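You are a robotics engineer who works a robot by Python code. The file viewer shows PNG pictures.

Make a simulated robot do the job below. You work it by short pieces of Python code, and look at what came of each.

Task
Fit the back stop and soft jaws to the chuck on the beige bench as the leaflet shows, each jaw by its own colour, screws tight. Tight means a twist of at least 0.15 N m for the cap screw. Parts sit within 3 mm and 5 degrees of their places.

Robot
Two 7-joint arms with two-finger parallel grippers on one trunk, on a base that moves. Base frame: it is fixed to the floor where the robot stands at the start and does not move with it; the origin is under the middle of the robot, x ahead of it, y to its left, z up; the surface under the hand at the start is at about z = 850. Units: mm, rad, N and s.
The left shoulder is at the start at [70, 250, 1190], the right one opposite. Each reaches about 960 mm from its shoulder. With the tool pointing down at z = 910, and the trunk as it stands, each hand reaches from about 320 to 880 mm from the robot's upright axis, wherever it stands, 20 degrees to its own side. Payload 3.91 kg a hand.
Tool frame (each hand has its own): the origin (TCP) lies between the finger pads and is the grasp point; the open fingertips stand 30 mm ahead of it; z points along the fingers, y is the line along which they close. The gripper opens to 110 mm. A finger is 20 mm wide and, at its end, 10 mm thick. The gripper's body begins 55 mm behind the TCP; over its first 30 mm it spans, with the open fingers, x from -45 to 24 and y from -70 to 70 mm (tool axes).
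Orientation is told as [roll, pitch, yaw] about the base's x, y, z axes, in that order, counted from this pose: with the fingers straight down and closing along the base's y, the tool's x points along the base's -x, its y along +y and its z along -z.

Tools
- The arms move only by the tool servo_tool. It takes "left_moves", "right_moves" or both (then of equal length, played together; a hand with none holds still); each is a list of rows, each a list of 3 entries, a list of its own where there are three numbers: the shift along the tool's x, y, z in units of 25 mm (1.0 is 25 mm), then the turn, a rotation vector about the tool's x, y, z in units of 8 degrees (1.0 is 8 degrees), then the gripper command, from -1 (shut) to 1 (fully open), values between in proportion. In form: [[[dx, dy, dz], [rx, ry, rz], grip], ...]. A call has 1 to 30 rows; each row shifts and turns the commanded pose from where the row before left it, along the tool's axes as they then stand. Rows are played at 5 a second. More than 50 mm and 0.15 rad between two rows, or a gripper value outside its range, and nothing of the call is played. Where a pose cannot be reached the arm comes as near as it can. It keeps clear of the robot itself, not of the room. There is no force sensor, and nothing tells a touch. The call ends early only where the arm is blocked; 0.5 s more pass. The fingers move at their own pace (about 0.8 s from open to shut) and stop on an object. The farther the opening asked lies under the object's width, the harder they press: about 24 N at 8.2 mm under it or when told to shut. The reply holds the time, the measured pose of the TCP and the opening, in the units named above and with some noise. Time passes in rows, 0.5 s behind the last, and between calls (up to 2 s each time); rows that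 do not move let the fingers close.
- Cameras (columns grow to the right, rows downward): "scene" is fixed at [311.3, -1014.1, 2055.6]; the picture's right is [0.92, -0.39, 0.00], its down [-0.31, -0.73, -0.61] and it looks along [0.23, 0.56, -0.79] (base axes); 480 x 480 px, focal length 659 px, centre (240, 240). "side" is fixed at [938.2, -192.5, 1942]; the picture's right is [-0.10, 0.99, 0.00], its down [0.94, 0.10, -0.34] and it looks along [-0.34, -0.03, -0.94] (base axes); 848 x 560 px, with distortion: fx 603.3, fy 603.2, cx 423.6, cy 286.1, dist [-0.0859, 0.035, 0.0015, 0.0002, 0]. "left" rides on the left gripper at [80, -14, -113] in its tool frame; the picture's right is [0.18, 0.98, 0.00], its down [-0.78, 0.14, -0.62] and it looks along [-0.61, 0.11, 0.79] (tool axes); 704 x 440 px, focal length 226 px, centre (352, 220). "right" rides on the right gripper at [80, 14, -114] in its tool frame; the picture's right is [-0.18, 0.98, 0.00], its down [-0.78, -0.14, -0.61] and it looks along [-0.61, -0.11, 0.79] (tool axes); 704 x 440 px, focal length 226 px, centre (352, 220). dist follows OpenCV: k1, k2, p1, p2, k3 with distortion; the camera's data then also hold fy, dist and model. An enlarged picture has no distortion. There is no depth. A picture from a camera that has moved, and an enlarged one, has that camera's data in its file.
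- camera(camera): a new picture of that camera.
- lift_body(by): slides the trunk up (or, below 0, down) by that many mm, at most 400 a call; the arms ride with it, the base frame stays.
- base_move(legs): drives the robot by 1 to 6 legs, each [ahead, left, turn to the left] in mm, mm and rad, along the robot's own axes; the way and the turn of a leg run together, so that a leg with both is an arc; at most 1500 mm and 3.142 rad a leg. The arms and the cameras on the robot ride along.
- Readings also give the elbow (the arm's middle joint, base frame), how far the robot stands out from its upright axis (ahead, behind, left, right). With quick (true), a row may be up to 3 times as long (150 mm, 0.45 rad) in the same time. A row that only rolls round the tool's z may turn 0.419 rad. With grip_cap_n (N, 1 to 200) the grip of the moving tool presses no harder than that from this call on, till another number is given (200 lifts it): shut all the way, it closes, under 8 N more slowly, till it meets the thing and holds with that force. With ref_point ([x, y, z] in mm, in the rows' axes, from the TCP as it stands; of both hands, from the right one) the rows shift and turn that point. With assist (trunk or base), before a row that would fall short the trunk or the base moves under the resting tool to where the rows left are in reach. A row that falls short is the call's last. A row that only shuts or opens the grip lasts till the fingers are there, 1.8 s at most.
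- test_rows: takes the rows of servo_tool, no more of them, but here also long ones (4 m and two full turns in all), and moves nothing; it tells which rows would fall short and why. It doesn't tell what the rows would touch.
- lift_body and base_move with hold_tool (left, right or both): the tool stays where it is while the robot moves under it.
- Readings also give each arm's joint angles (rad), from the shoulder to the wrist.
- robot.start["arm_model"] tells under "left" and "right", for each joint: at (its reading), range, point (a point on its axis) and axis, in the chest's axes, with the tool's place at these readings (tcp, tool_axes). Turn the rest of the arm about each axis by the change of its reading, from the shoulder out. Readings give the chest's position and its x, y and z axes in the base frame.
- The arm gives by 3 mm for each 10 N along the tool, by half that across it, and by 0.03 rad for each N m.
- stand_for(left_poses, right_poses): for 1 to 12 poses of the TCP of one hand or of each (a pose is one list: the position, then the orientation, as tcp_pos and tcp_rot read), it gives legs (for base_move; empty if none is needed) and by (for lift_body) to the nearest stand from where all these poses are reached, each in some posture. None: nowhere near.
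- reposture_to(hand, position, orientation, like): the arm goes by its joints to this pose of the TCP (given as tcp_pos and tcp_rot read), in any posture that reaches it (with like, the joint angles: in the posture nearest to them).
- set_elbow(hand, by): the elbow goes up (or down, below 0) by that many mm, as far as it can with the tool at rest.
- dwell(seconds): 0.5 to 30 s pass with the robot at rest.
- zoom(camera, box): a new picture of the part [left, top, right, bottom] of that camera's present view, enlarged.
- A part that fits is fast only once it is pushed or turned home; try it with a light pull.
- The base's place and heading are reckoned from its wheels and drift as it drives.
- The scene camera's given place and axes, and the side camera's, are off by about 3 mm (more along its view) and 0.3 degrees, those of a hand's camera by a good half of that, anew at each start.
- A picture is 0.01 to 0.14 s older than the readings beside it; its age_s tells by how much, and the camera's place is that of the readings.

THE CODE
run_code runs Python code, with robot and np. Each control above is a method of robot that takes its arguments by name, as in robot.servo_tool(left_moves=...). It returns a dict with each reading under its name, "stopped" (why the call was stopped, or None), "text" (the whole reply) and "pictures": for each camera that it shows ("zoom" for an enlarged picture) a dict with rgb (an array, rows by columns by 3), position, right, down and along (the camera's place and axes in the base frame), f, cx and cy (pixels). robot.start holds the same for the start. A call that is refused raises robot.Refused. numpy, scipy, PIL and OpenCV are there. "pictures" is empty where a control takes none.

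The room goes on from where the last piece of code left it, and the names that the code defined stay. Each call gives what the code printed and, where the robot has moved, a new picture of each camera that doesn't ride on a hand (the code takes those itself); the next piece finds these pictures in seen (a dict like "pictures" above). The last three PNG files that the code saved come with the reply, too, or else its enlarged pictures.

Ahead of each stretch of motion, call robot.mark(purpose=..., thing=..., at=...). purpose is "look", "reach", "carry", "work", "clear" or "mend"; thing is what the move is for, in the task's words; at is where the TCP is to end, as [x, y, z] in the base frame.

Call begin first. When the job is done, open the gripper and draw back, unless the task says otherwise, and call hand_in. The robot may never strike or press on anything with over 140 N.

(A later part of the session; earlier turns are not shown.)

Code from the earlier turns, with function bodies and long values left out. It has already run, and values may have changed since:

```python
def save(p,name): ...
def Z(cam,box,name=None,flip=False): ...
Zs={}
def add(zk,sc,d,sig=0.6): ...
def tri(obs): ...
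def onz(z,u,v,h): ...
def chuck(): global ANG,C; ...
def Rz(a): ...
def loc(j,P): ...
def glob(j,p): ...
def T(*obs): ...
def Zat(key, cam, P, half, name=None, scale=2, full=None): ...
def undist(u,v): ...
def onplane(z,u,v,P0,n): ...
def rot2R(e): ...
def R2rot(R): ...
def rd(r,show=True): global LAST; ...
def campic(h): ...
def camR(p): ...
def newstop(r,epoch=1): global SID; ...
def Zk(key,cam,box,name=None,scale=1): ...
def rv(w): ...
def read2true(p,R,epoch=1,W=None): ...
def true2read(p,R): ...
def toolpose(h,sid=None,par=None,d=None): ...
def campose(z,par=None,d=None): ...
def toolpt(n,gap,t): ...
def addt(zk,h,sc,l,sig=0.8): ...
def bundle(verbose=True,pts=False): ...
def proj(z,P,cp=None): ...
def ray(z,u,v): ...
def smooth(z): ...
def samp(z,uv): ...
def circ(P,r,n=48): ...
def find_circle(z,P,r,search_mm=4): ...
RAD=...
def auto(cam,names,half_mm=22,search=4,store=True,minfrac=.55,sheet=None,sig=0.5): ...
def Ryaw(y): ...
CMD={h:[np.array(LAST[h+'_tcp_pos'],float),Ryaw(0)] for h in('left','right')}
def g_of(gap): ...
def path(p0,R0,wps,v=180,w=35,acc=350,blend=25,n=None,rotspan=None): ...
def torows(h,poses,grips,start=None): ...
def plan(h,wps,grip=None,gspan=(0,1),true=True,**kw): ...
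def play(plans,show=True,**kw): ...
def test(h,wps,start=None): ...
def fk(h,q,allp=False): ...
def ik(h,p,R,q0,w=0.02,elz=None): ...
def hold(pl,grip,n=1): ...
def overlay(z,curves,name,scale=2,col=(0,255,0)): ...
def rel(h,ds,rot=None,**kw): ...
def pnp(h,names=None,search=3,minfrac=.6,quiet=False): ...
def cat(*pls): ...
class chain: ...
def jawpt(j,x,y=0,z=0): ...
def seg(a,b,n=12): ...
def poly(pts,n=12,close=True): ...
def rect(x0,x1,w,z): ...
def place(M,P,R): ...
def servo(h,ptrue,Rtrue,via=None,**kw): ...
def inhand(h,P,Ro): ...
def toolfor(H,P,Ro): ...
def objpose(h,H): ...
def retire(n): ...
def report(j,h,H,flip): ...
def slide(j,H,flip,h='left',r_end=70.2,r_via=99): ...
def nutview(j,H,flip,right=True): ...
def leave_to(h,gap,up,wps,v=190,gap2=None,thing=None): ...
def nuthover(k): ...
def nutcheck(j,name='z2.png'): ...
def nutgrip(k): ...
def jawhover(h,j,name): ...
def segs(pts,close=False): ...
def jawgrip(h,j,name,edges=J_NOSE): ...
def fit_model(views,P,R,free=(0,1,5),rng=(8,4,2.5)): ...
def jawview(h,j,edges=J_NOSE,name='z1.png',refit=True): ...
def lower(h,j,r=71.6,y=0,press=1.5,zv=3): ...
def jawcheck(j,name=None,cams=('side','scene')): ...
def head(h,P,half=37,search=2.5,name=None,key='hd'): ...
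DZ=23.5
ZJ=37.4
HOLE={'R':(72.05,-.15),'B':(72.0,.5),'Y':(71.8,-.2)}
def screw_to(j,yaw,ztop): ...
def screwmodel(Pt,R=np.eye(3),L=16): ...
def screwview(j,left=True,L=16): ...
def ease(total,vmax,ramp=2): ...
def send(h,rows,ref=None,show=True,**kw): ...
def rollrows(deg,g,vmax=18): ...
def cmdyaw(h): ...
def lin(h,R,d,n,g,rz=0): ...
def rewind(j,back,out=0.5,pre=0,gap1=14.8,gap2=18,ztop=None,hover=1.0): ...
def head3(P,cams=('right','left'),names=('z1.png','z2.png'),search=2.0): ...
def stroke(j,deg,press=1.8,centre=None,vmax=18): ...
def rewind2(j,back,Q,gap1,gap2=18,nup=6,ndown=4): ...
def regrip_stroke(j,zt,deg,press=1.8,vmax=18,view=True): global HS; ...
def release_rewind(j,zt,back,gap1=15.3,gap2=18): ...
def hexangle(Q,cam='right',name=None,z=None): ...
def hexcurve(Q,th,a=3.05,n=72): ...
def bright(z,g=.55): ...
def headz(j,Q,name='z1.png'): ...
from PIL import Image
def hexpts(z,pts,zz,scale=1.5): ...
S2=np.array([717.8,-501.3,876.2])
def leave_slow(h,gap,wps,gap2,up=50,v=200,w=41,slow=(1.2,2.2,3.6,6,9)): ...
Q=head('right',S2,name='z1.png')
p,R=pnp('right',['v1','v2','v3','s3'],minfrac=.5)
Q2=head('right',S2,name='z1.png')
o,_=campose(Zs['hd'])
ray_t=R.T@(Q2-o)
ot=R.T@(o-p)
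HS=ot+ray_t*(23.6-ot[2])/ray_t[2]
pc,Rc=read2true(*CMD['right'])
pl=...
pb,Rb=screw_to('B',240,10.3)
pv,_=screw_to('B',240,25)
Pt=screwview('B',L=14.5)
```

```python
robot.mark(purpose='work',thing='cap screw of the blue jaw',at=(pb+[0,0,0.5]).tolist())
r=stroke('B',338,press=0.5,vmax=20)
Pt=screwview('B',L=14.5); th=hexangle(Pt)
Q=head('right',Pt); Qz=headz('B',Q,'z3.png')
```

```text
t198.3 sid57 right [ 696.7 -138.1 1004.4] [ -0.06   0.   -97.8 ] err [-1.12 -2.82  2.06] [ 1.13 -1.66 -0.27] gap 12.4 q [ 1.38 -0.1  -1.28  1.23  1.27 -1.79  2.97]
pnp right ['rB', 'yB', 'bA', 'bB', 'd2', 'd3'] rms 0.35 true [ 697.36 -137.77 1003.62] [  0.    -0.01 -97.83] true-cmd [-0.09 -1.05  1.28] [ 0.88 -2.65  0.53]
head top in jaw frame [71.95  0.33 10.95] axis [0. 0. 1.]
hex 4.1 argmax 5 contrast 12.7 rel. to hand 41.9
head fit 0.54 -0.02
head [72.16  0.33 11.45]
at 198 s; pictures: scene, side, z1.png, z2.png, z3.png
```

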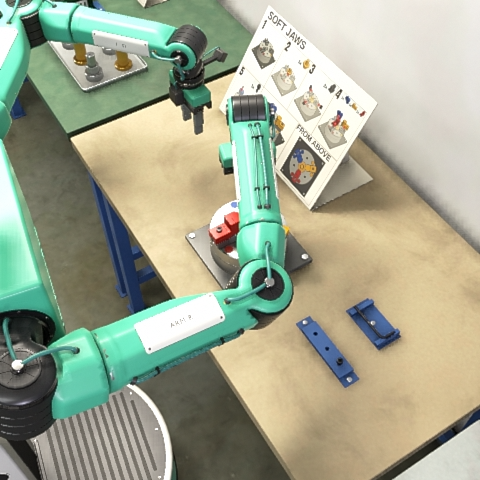

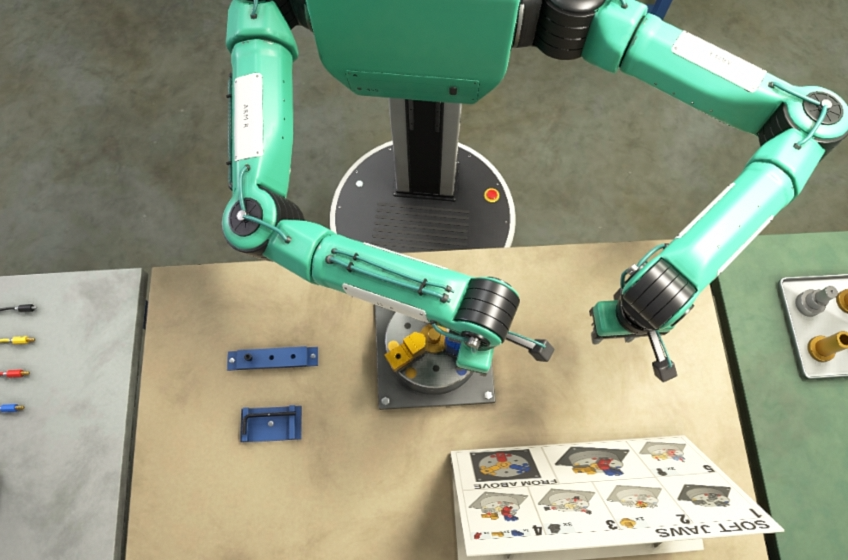

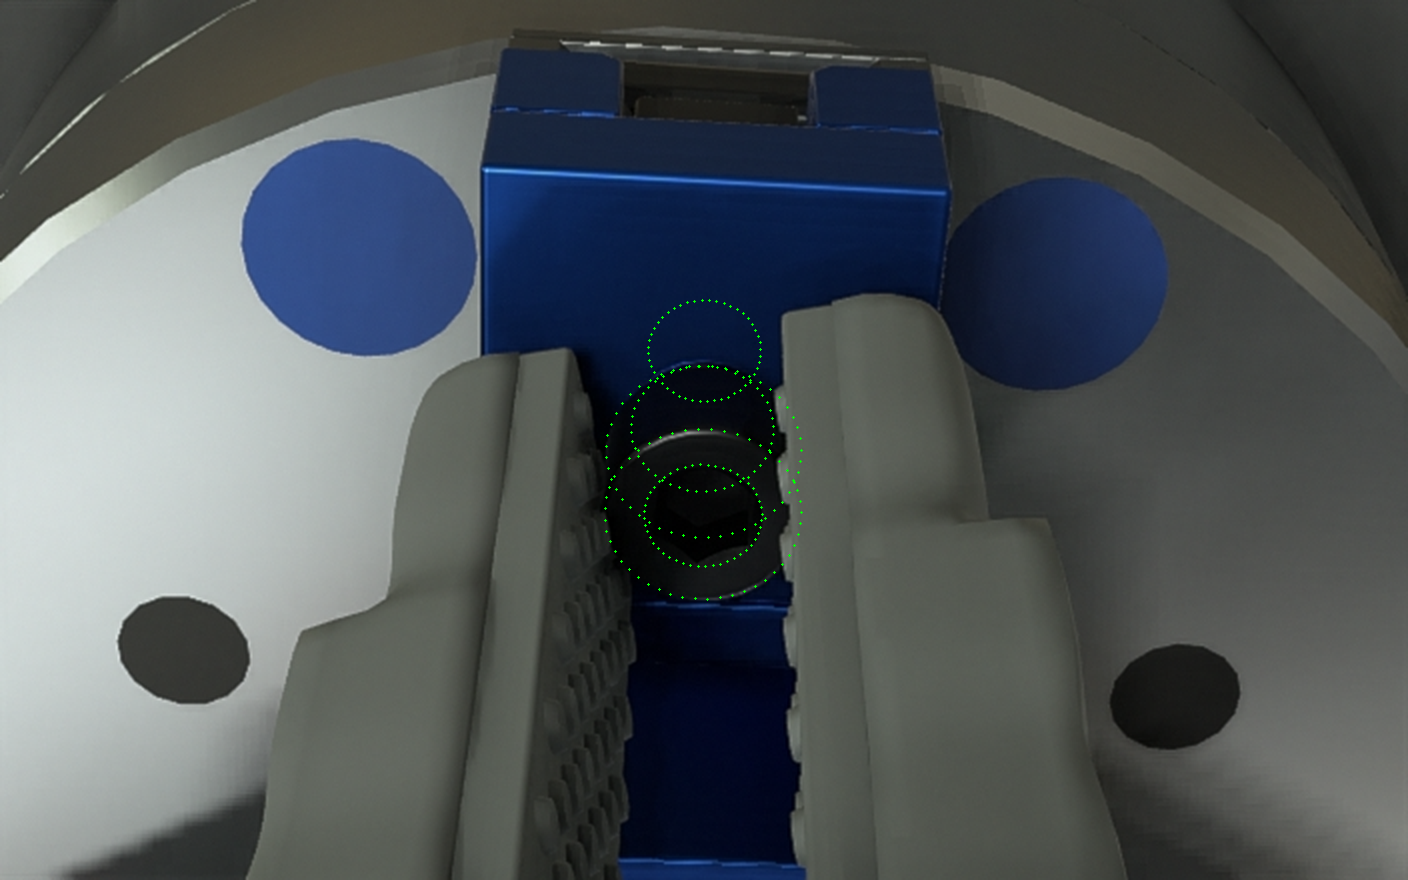

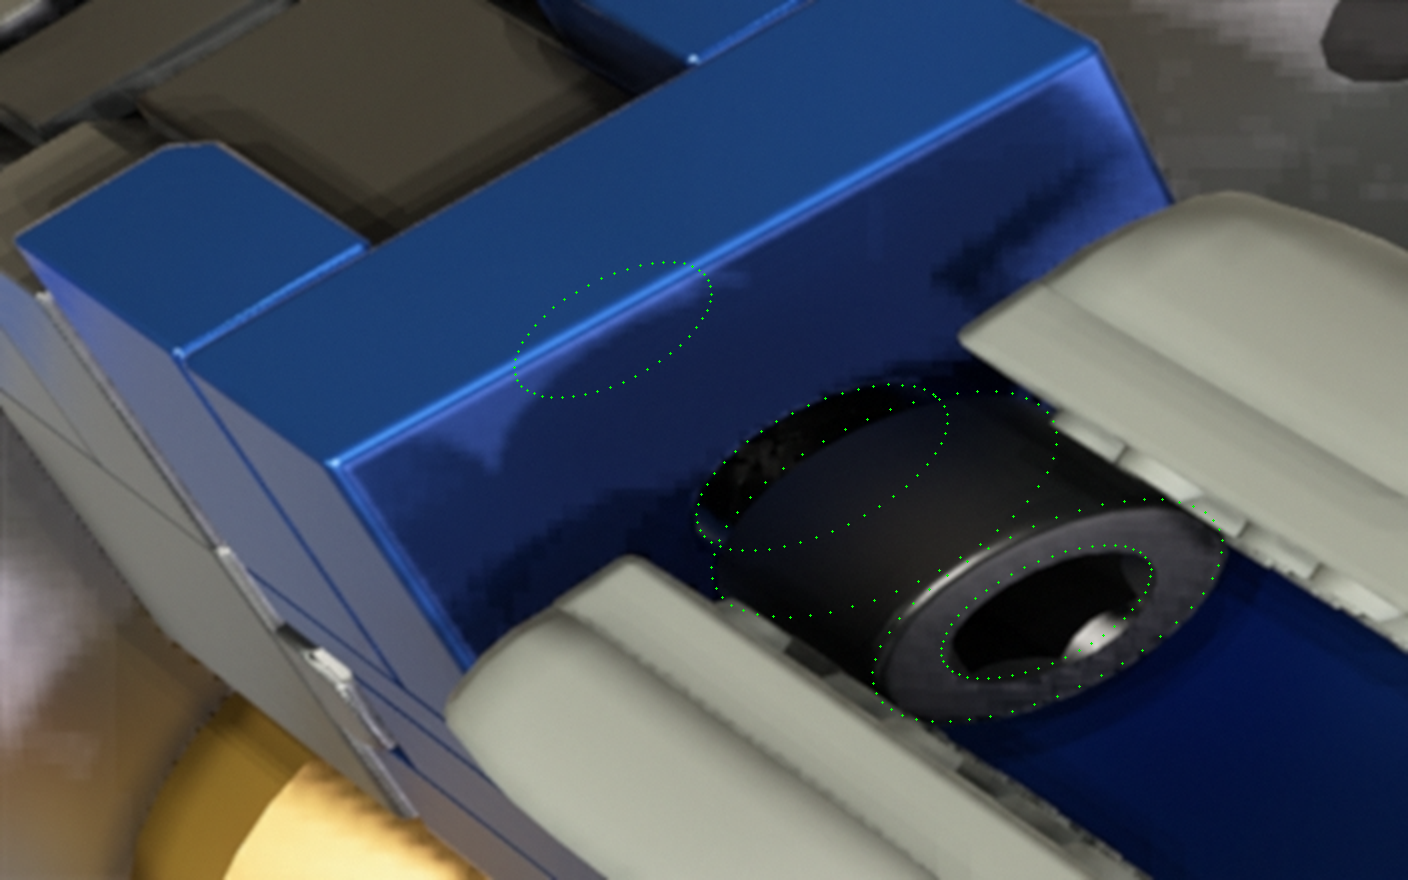

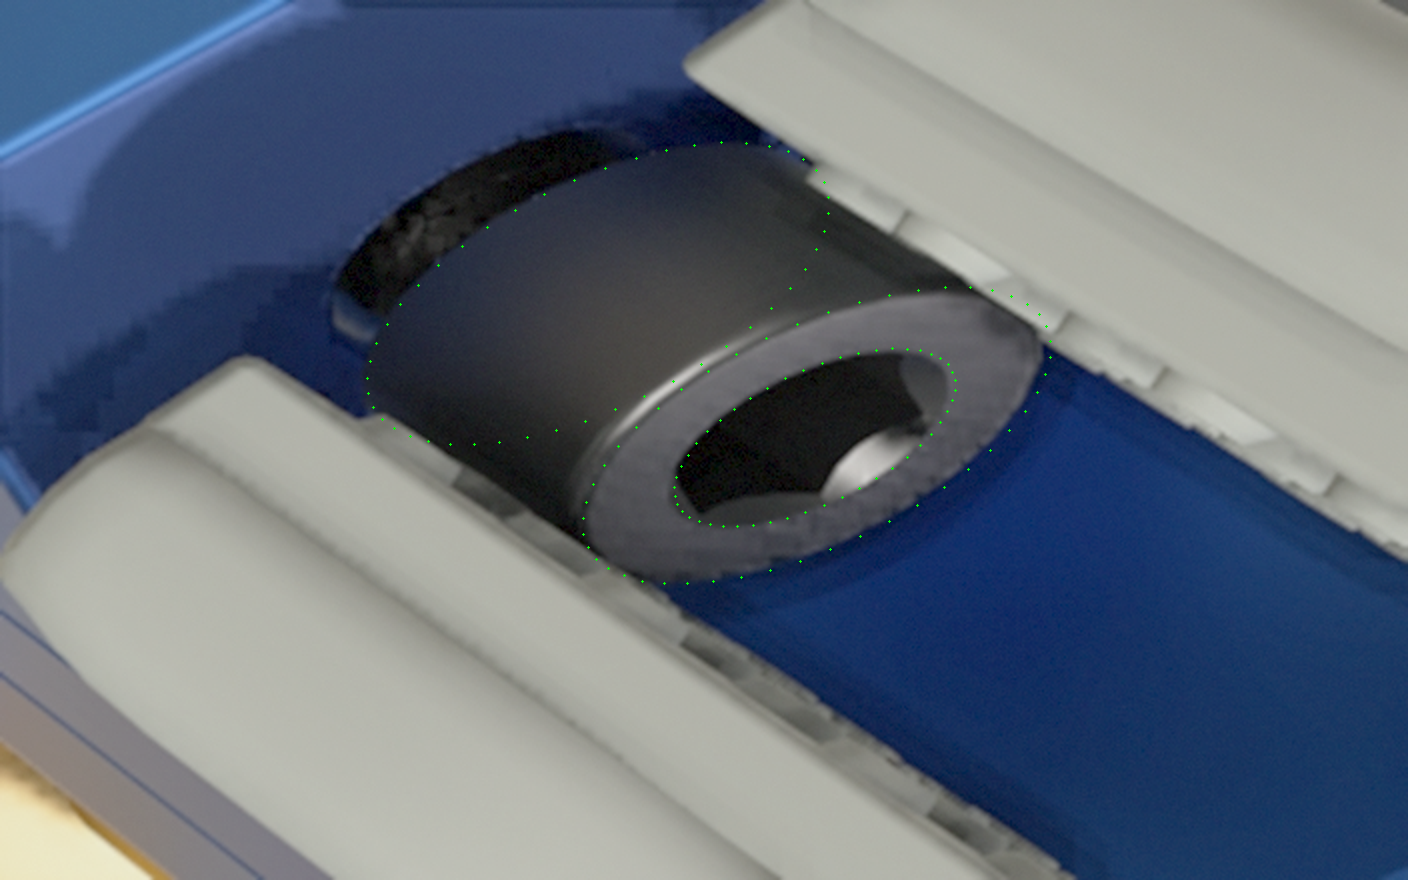

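```python
def offtan(j,yaw): return abs((yaw-ANG[j]+90)%180-90)
def rewind3(j,back,zt,gap=18):
    h='right'; p,R=toolpose(h); Rc=CMD[h][1]; pc=read2true(*CMD[h])[0]; lag=p-pc
    y0=np.degrees(R2rot(R)[2]); assert offtan(j,y0)<=26 and offtan(j,y0+back)<=26,(y0,back)
    Q=glob(j,[*HOLE[j],ZJ+zt]); g=g_of(gap); un=float(np.clip(lag[2]-.3,0,2))
    up=C[2]+ZJ+24.5+30-p[2]; rows=[[[0,0,-un/25],[0,0,0],g]]
    for x,a in ((.2,0),(.45,0),(.35,6)): rows.append([[0,0,-up*x/25],[0,0,-a/8],g])
    rows+=rollrows(-(back-12),g,23.5) if False else [[[0,0,0],[0,0,-float(a/8)],g] for a in ease(back-12,23.5,1)]
    d=Q+[0,0,DZ-.2]-p-[0,0,up]; Rc=Rc@rv([0,0,-np.radians(back-6)])
    for x,a in ((.35,6),(.45,0),(.2,0)):
        w=np.r_[d[:2]*(1 if a else 0),d[2]*x]; rows.append([(Rc.T@w/25).tolist(),[0,0,-a/8],g]); Rc=Rc@rv([0,0,-np.radians(a)])
    r=send(h,rows); pnp(h,minfrac=.5); return r
robot.mark(purpose='work',thing='cap screw of the blue jaw',at=glob('B',[72.1,.45,ZJ+11.2+DZ]).tolist())
r=rewind3('B',338,11.2)
Q=head('right',glob('B',[*HOLE['B'],ZJ+11.2]),name='z1.png'); Qz=headz('B',Q,'z2.png'); th=hexangle(Qz)
```

```text
t202.9 sid58 right [ 697.  -136.2 1002.7] [  -0.06   -0.34 -119.86] err [-0.69 -0.77 -0.57] [-3.72  1.2  -1.29] gap 18.2 q [ 1.52 -0.07 -1.49  1.23  1.49 -1.64 -2.9 ]
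pnp right ['yB', 'bB', 'd3'] rms 0.13 true [ 696.61 -137.63 1002.72] [  -0.06   -0.33 -119.87] true-cmd [-0.7  -0.75 -0.55] [-3.52  1.23 -0.15]
head fit 0.92 -0.05
head [72.09  0.17 11.4 ]
hex 4.8 argmax 4 contrast 12.7 rel. to hand 4.7
at 203 s; pictures: scene, side, z1.png, z2.png
```

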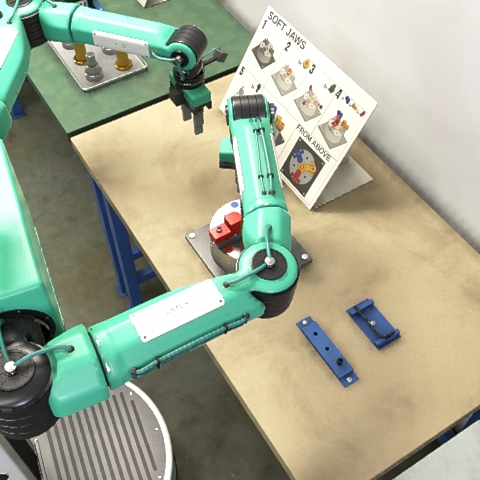

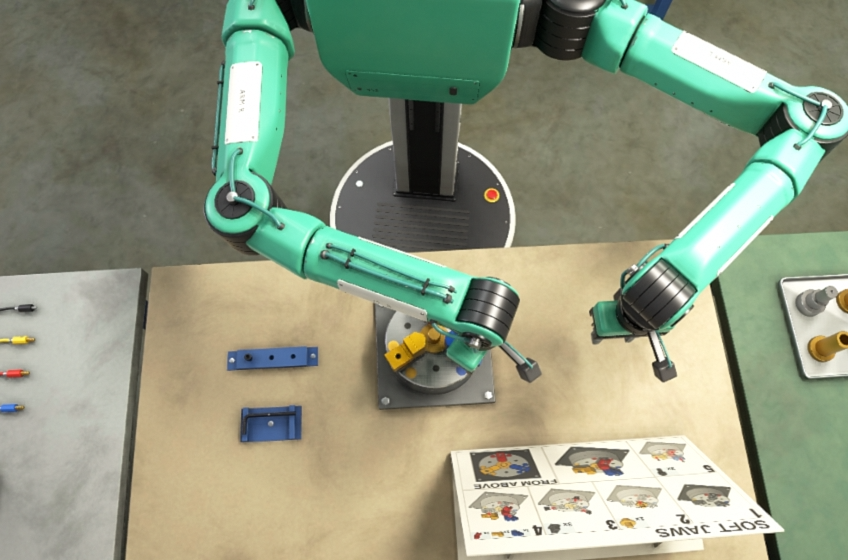

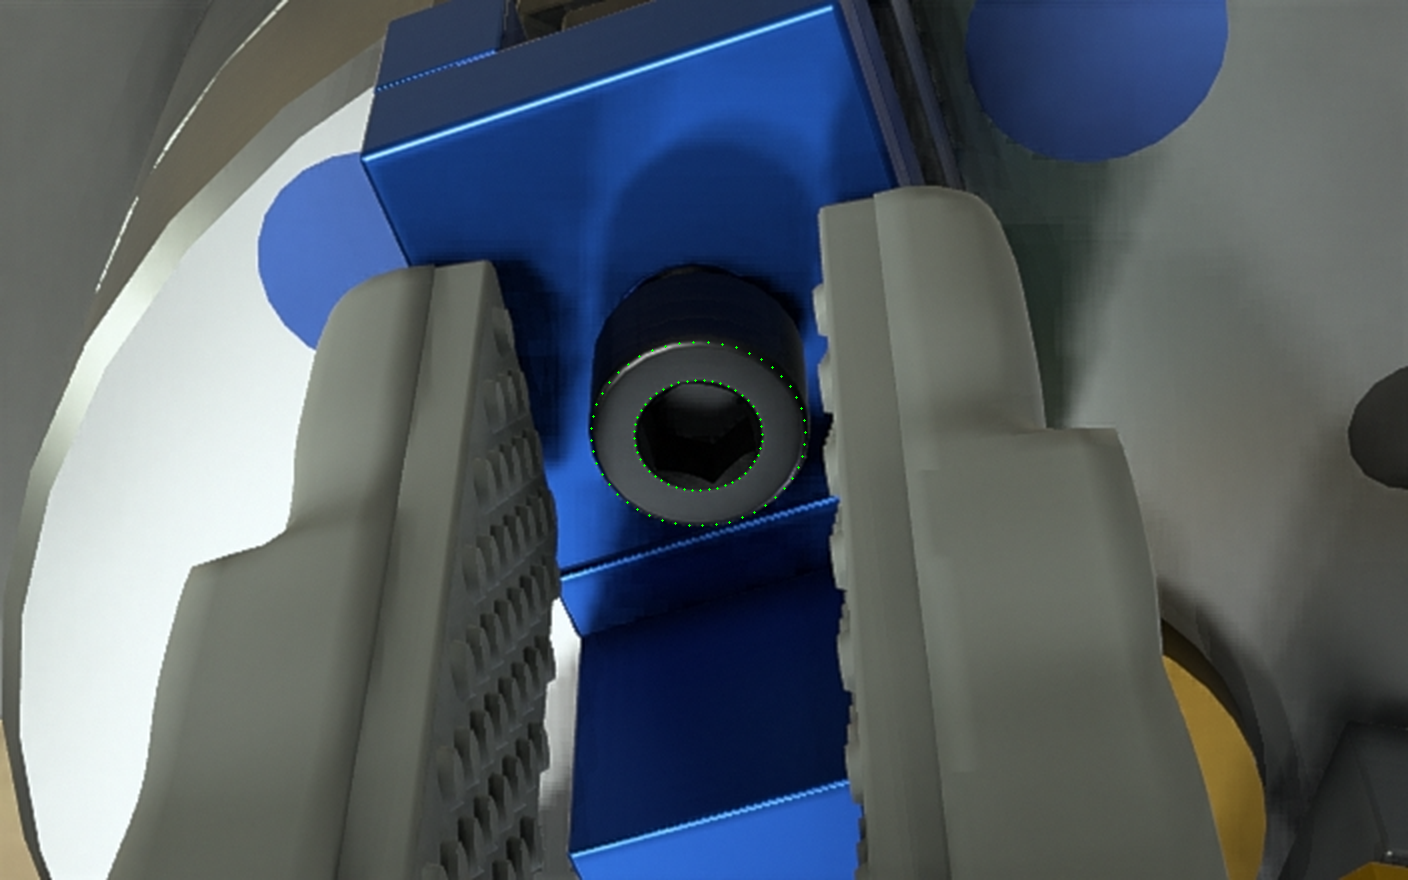

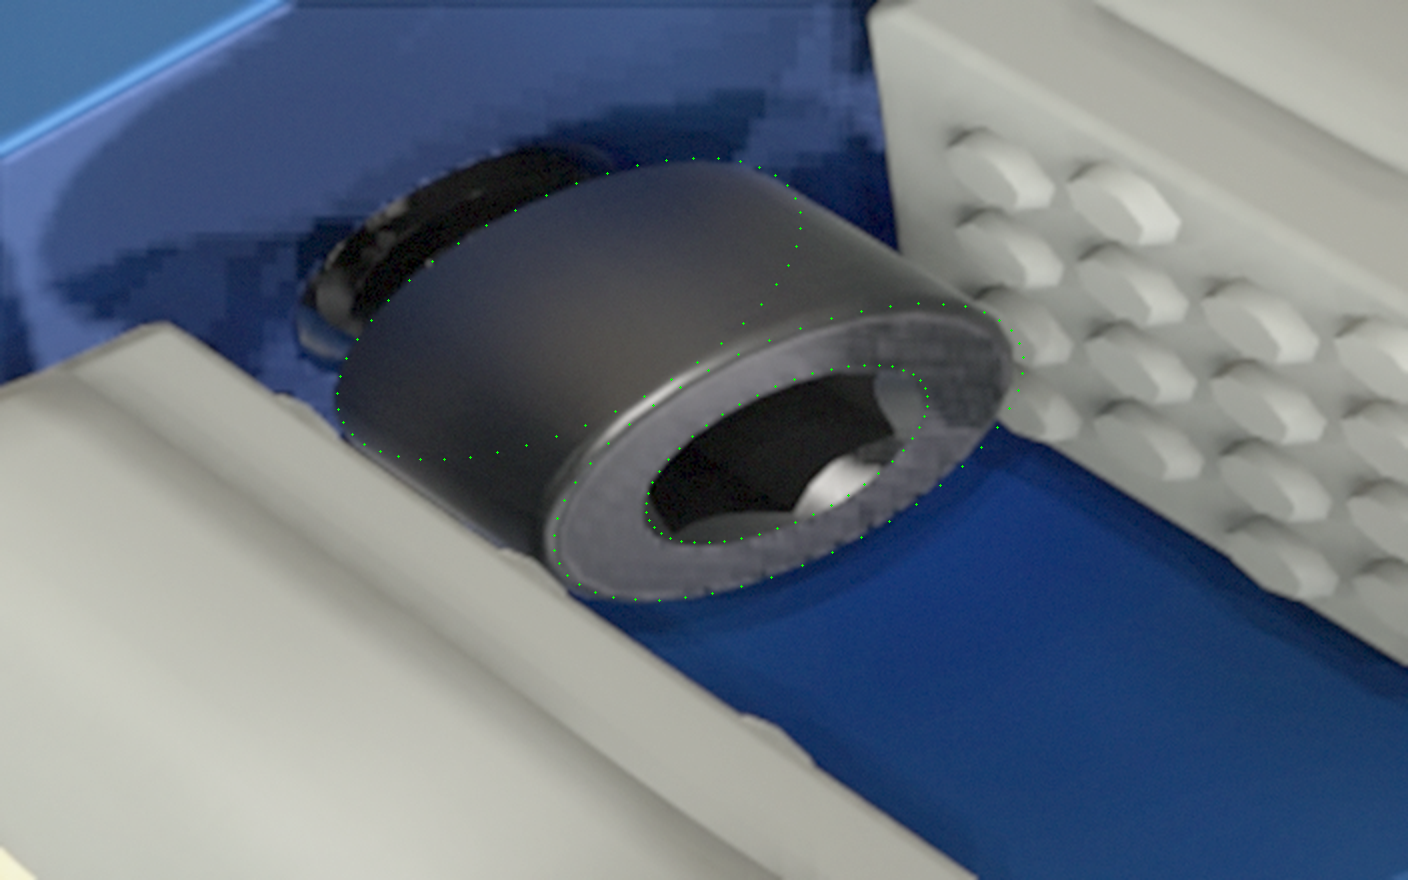

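```python
def stroke3(j,Q,deg,press=1.6,vmax=21):
    global HS
    p,R=toolpose('right'); t=R.T@(Q-p); print('in tool',t)
    HS=np.array([0,0,t[2]])
    rows=[[[t[0]/25,t[1]/25,0],[0,0,0],-1],[[0,0,0],[0,0,0],-1],[[0,0,press/25],[0,0,4/8],-1]]+rollrows(deg-4,-1,vmax)
    r=send('right',rows); p,R=pnp('right',minfrac=.5); Pt=p+R@HS; print('head by hand',loc(j,Pt)-[0,0,ZJ]); return Pt
Pt=stroke3('B',Qz,338)
Q=head('right',Pt); Qz=headz('B',Q,'z2.png'); th=hexangle(Qz)
```

```text
in tool [ 0.17  0.94 22.25]
t207.8 sid59 right [ 697.8 -137.2 1002.2] [ -0.06  -0.34 -98.2 ] err [-0.79 -1.45  0.53] [-4.82 -0.83 -7.26] gap 11.8 q [ 1.34 -0.11 -1.23  1.23  1.22 -1.83  2.96]
pnp right ['rB', 'yB', 'bA', 'bB', 'd2', 'd3'] rms 0.42 true [ 697.68 -137.83 1001.69] [ -0.04  -0.18 -98.23] true-cmd [-0.53 -0.63  0.02] [-1.99 -1.51 -6.4 ]
head by hand [72.32  0.01 10.37]
head fit 0.71 -0.03
head [72.49  0.   10.47]
hex 26.8 argmax 27 contrast 11.3 rel. to hand 5.0
at 208 s; pictures: scene, side, z2.png
```

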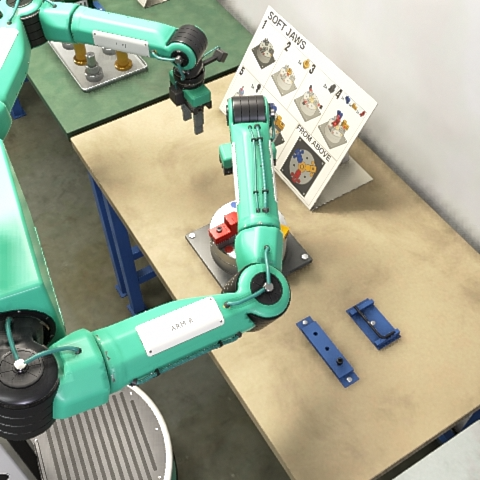

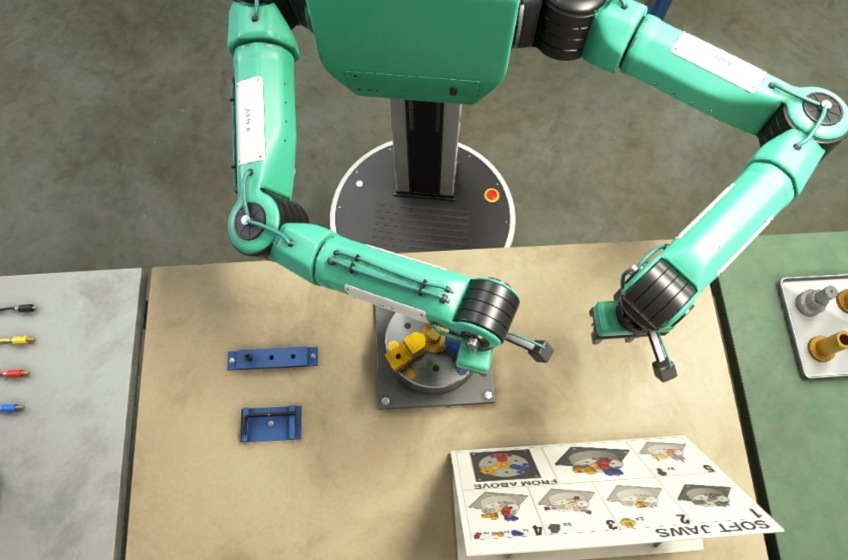

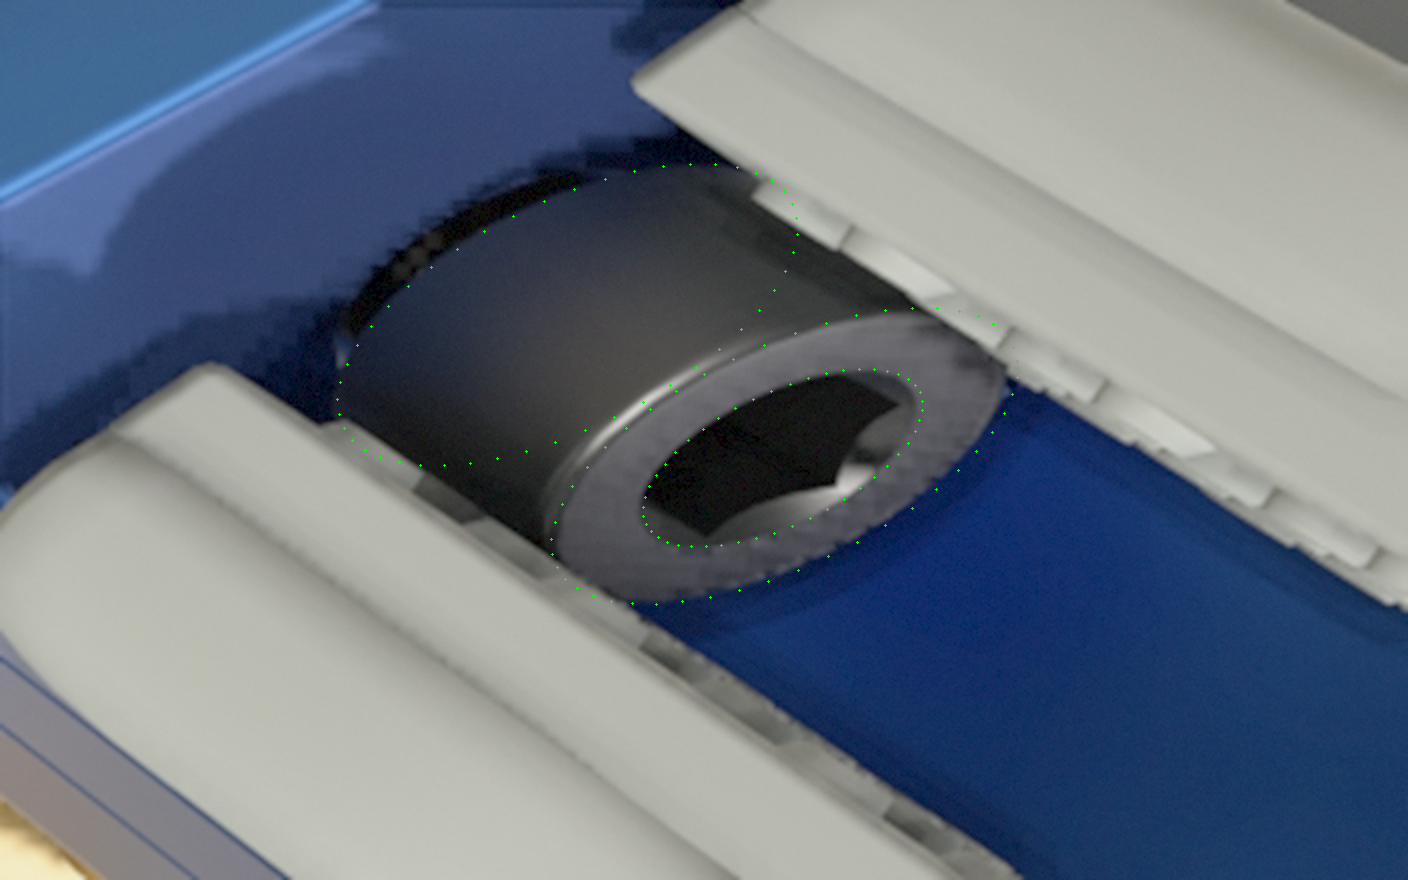

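```python
def cycle(j,zt,deg,press=1.6,add=.7,left=True):
    rewind3(j,deg,zt+add)
    Q=head('right',glob(j,[*HOLE[j],ZJ+zt])); th=hexangle(Q)
    assert np.linalg.norm(loc(j,Q)[:2]-HOLE[j])<1.5
    Pt=stroke3(j,Q,deg,press)
    Q=head('right',Pt)
    if left: Q=headz(j,Q,'z2.png')
    th=hexangle(Q,name='z1.png'); return Q
Q=cycle('B',10.4,338)
zt=loc('B',Q)[2]-ZJ
if 8.8<zt<9.8: Q=cycle('B',zt,338,press=1.3)
```

```text
t212.7 sid60 right [ 697.3 -135.6 1003.3] [  -0.06   -0.46 -119.75] err [-0.83  0.25 -0.16] [-5.45  2.19  0.71] gap 17.7 q [ 1.5  -0.07 -1.46  1.22  1.46 -1.66 -2.9 ]
pnp right ['yB', 'bA', 'bB', 'd3'] rms 0.24 true [ 697.99 -137.66 1003.06] [  -0.01   -0.49 -119.9 ] true-cmd [ 0.24 -0.37 -0.4 ] [-6.29  1.67 -0.68]
head fit 0.9 -0.05
hex 27.2 argmax 28 contrast 13.7 rel. to hand 27.1
in tool [-0.28 -0.03 23.59]
t217.6 sid61 right [ 697.6 -136.9 1002.6] [  0.06  -0.06 -98.26] err [-0.36 -0.83  0.74] [-0.15 -3.5  -8.26] gap 12.1 q [ 1.35 -0.1  -1.25  1.23  1.24 -1.8   2.97]
pnp right ['rB', 'yB', 'bA', 'bB', 'd2', 'd3'] rms 0.35 true [ 696.93 -138.2  1001.78] [  0.04   0.02 -98.32] true-cmd [-0.65 -0.68 -0.07] [ 1.31 -3.38 -7.92]
head by hand [71.78  0.56  9.12]
head fit 0.77 -0.02
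head [71.75  0.61  9.02]
hex 47.7 argmax 47 contrast 11.6 rel. to hand 26.0
t222.5 sid62 right [ 697.7 -136.6 1002.4] [   0.      0.   -119.75] err [-0.56 -0.81  0.23] [ 0.99 -2.65  0.71] gap 18.0 q [ 1.49 -0.07 -1.48  1.23  1.46 -1.64 -2.9 ]
pnp right ['yB', 'bB', 'd3'] rms 0.20 true [ 697.18 -137.97 1001.81] [  -0.01    0.01 -119.82] true-cmd [-0.7  -0.73 -0.35] [ 1.23 -2.58  0.7 ]
head fit 0.9 -0.05
hex 48.4 argmax 51 contrast 16.9 rel. to hand 48.2
in tool [-0.36  0.19 23.72]
t227.4 sid63 right [ 697.6 -136.2 1001.8] [ -0.06   0.06 -98.26] err [-0.63  0.    0.93] [ 2.11 -1.8  -8.27] gap 12.0 q [ 1.3  -0.11 -1.2   1.24  1.17 -1.84  2.96]
pnp right ['rB', 'yB', 'bA', 'bB', 'd2', 'd3'] rms 0.33 true [ 697.19 -138.45 1001.14] [  0.03   0.07 -98.35] true-cmd [-0.66 -0.8   0.27] [ 2.1  -3.43 -8.55]
head by hand [71.67  0.24  8.34]
head fit 0.65 -0.02
head [71.71  0.35  8.24]
hex 10.6 argmax 12 contrast 17.5 rel. to hand 49.0
at 227 s; pictures: scene, side, z2.png, z1.png
```

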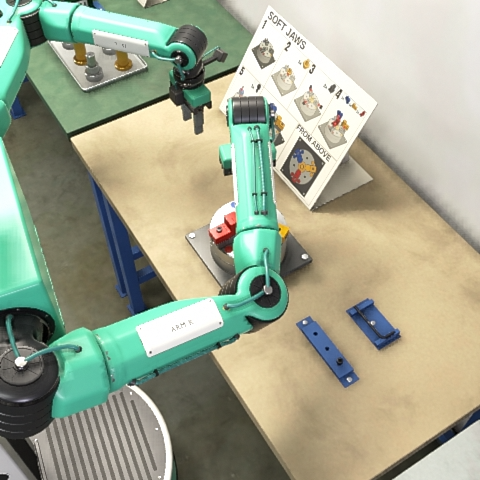

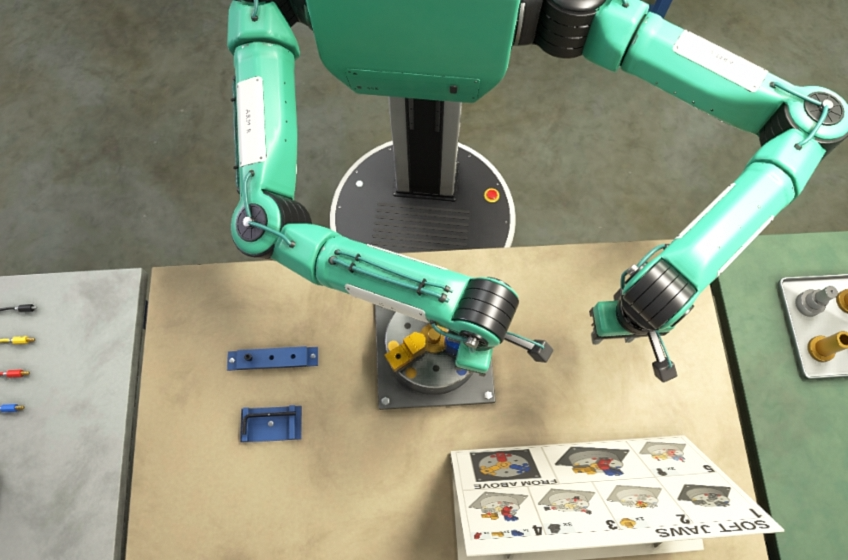

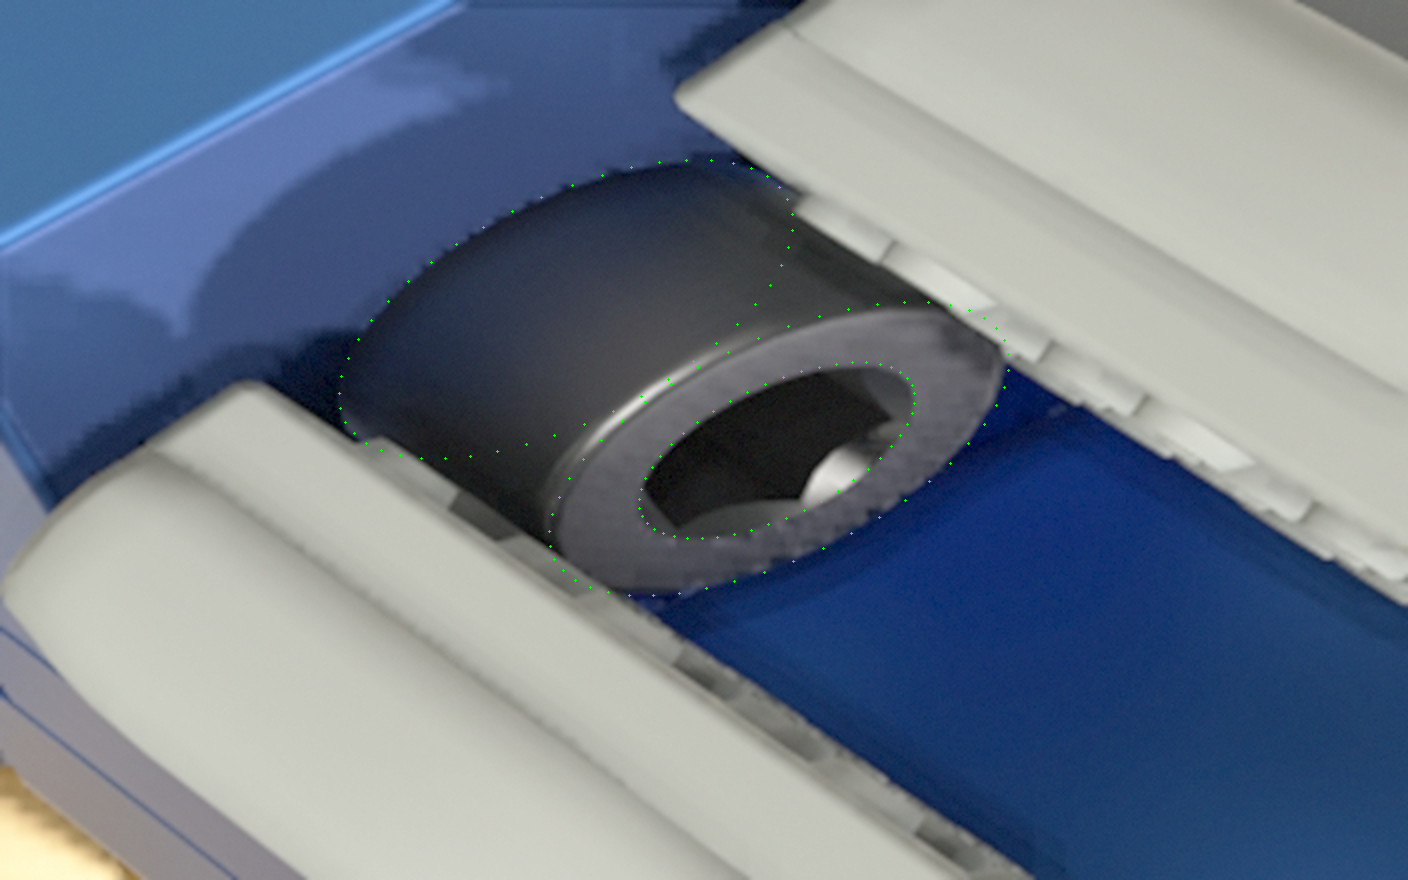

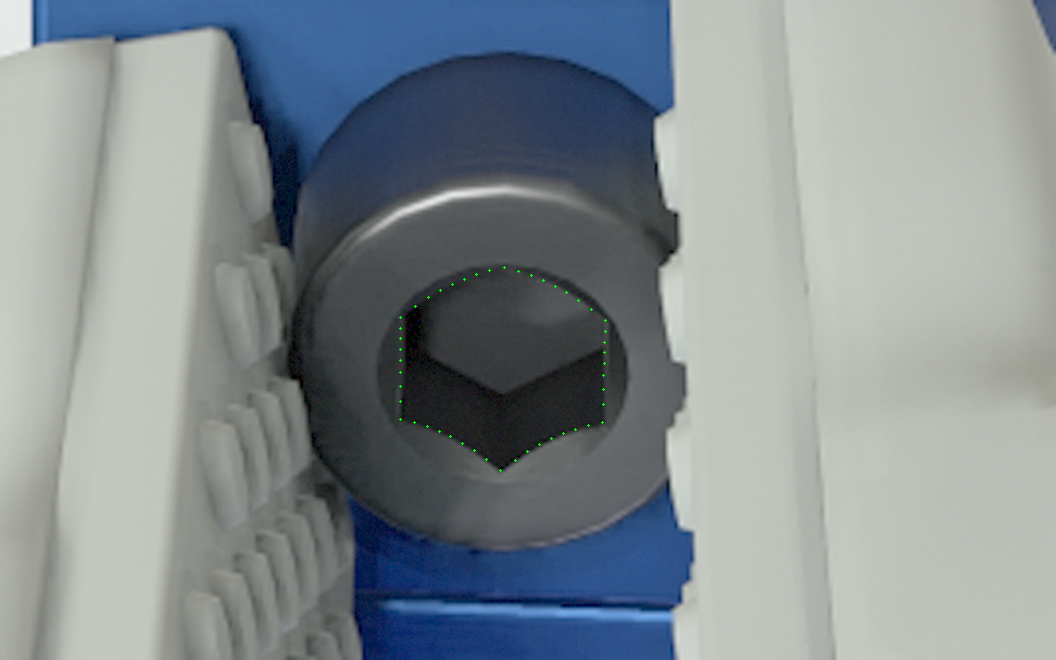

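```python
zn0=Zat('nB0','left',glob('B',[85,0,12]),18)
Q=cycle('B',8.2,338,press=.4,add=.7)
zn1=Zat('nB1','left',glob('B',[85,0,12]),18)
Image.fromarray(np.vstack([bright(zn0)['rgb'],bright(zn1)['rgb']])).resize((1056,1320)).save('z3.png')
```

```text
t232.5 sid64 right [ 698.3 -137.5  999.9] [  -0.06   -0.11 -119.98] err [ 0.03 -1.83 -1.11] [-0.25 -0.79 -3.29] gap 17.7 q [ 1.49 -0.07 -1.48  1.23  1.46 -1.64 -2.9 ]
pnp right ['yB', 'bB', 'd3'] rms 0.22 true [ 697.51 -138.86 1000.27] [  -0.04   -0.14 -120.12] true-cmd [-0.38 -1.74 -0.74] [-0.77 -0.84 -4.42]
head fit 0.88 -0.06
hex 11.8 argmax 12 contrast 13.5 rel. to hand 11.9
in tool [ 0.32 -0.49 22.99]
t237.3 sid65 right [ 698.4 -137.2 1000.3] [ -0.06  -0.34 -98.09] err [ 0.4  -2.04 -0.31] [-4.82 -0.83 -5.26] gap 12.3 q [ 1.29 -0.12 -1.19  1.23  1.15 -1.85  2.94]
pnp right ['rB', 'yB', 'bA', 'bB', 'd2', 'd3'] rms 0.34 true [ 697.65 -137.71 1000.66] [ -0.01  -0.3  -98.08] true-cmd [ 0.02 -1.11  0.05] [-4.25 -1.7  -3.73]
head by hand [72.36  0.06  8.6 ]
head fit 0.71 -0.03
head [72.3   0.12  8.2 ]
hex 59.9 argmax 0 contrast 11.7 rel. to hand 37.9
at 237 s; pictures: scene, side, z2.png, z1.png, z3.png
```

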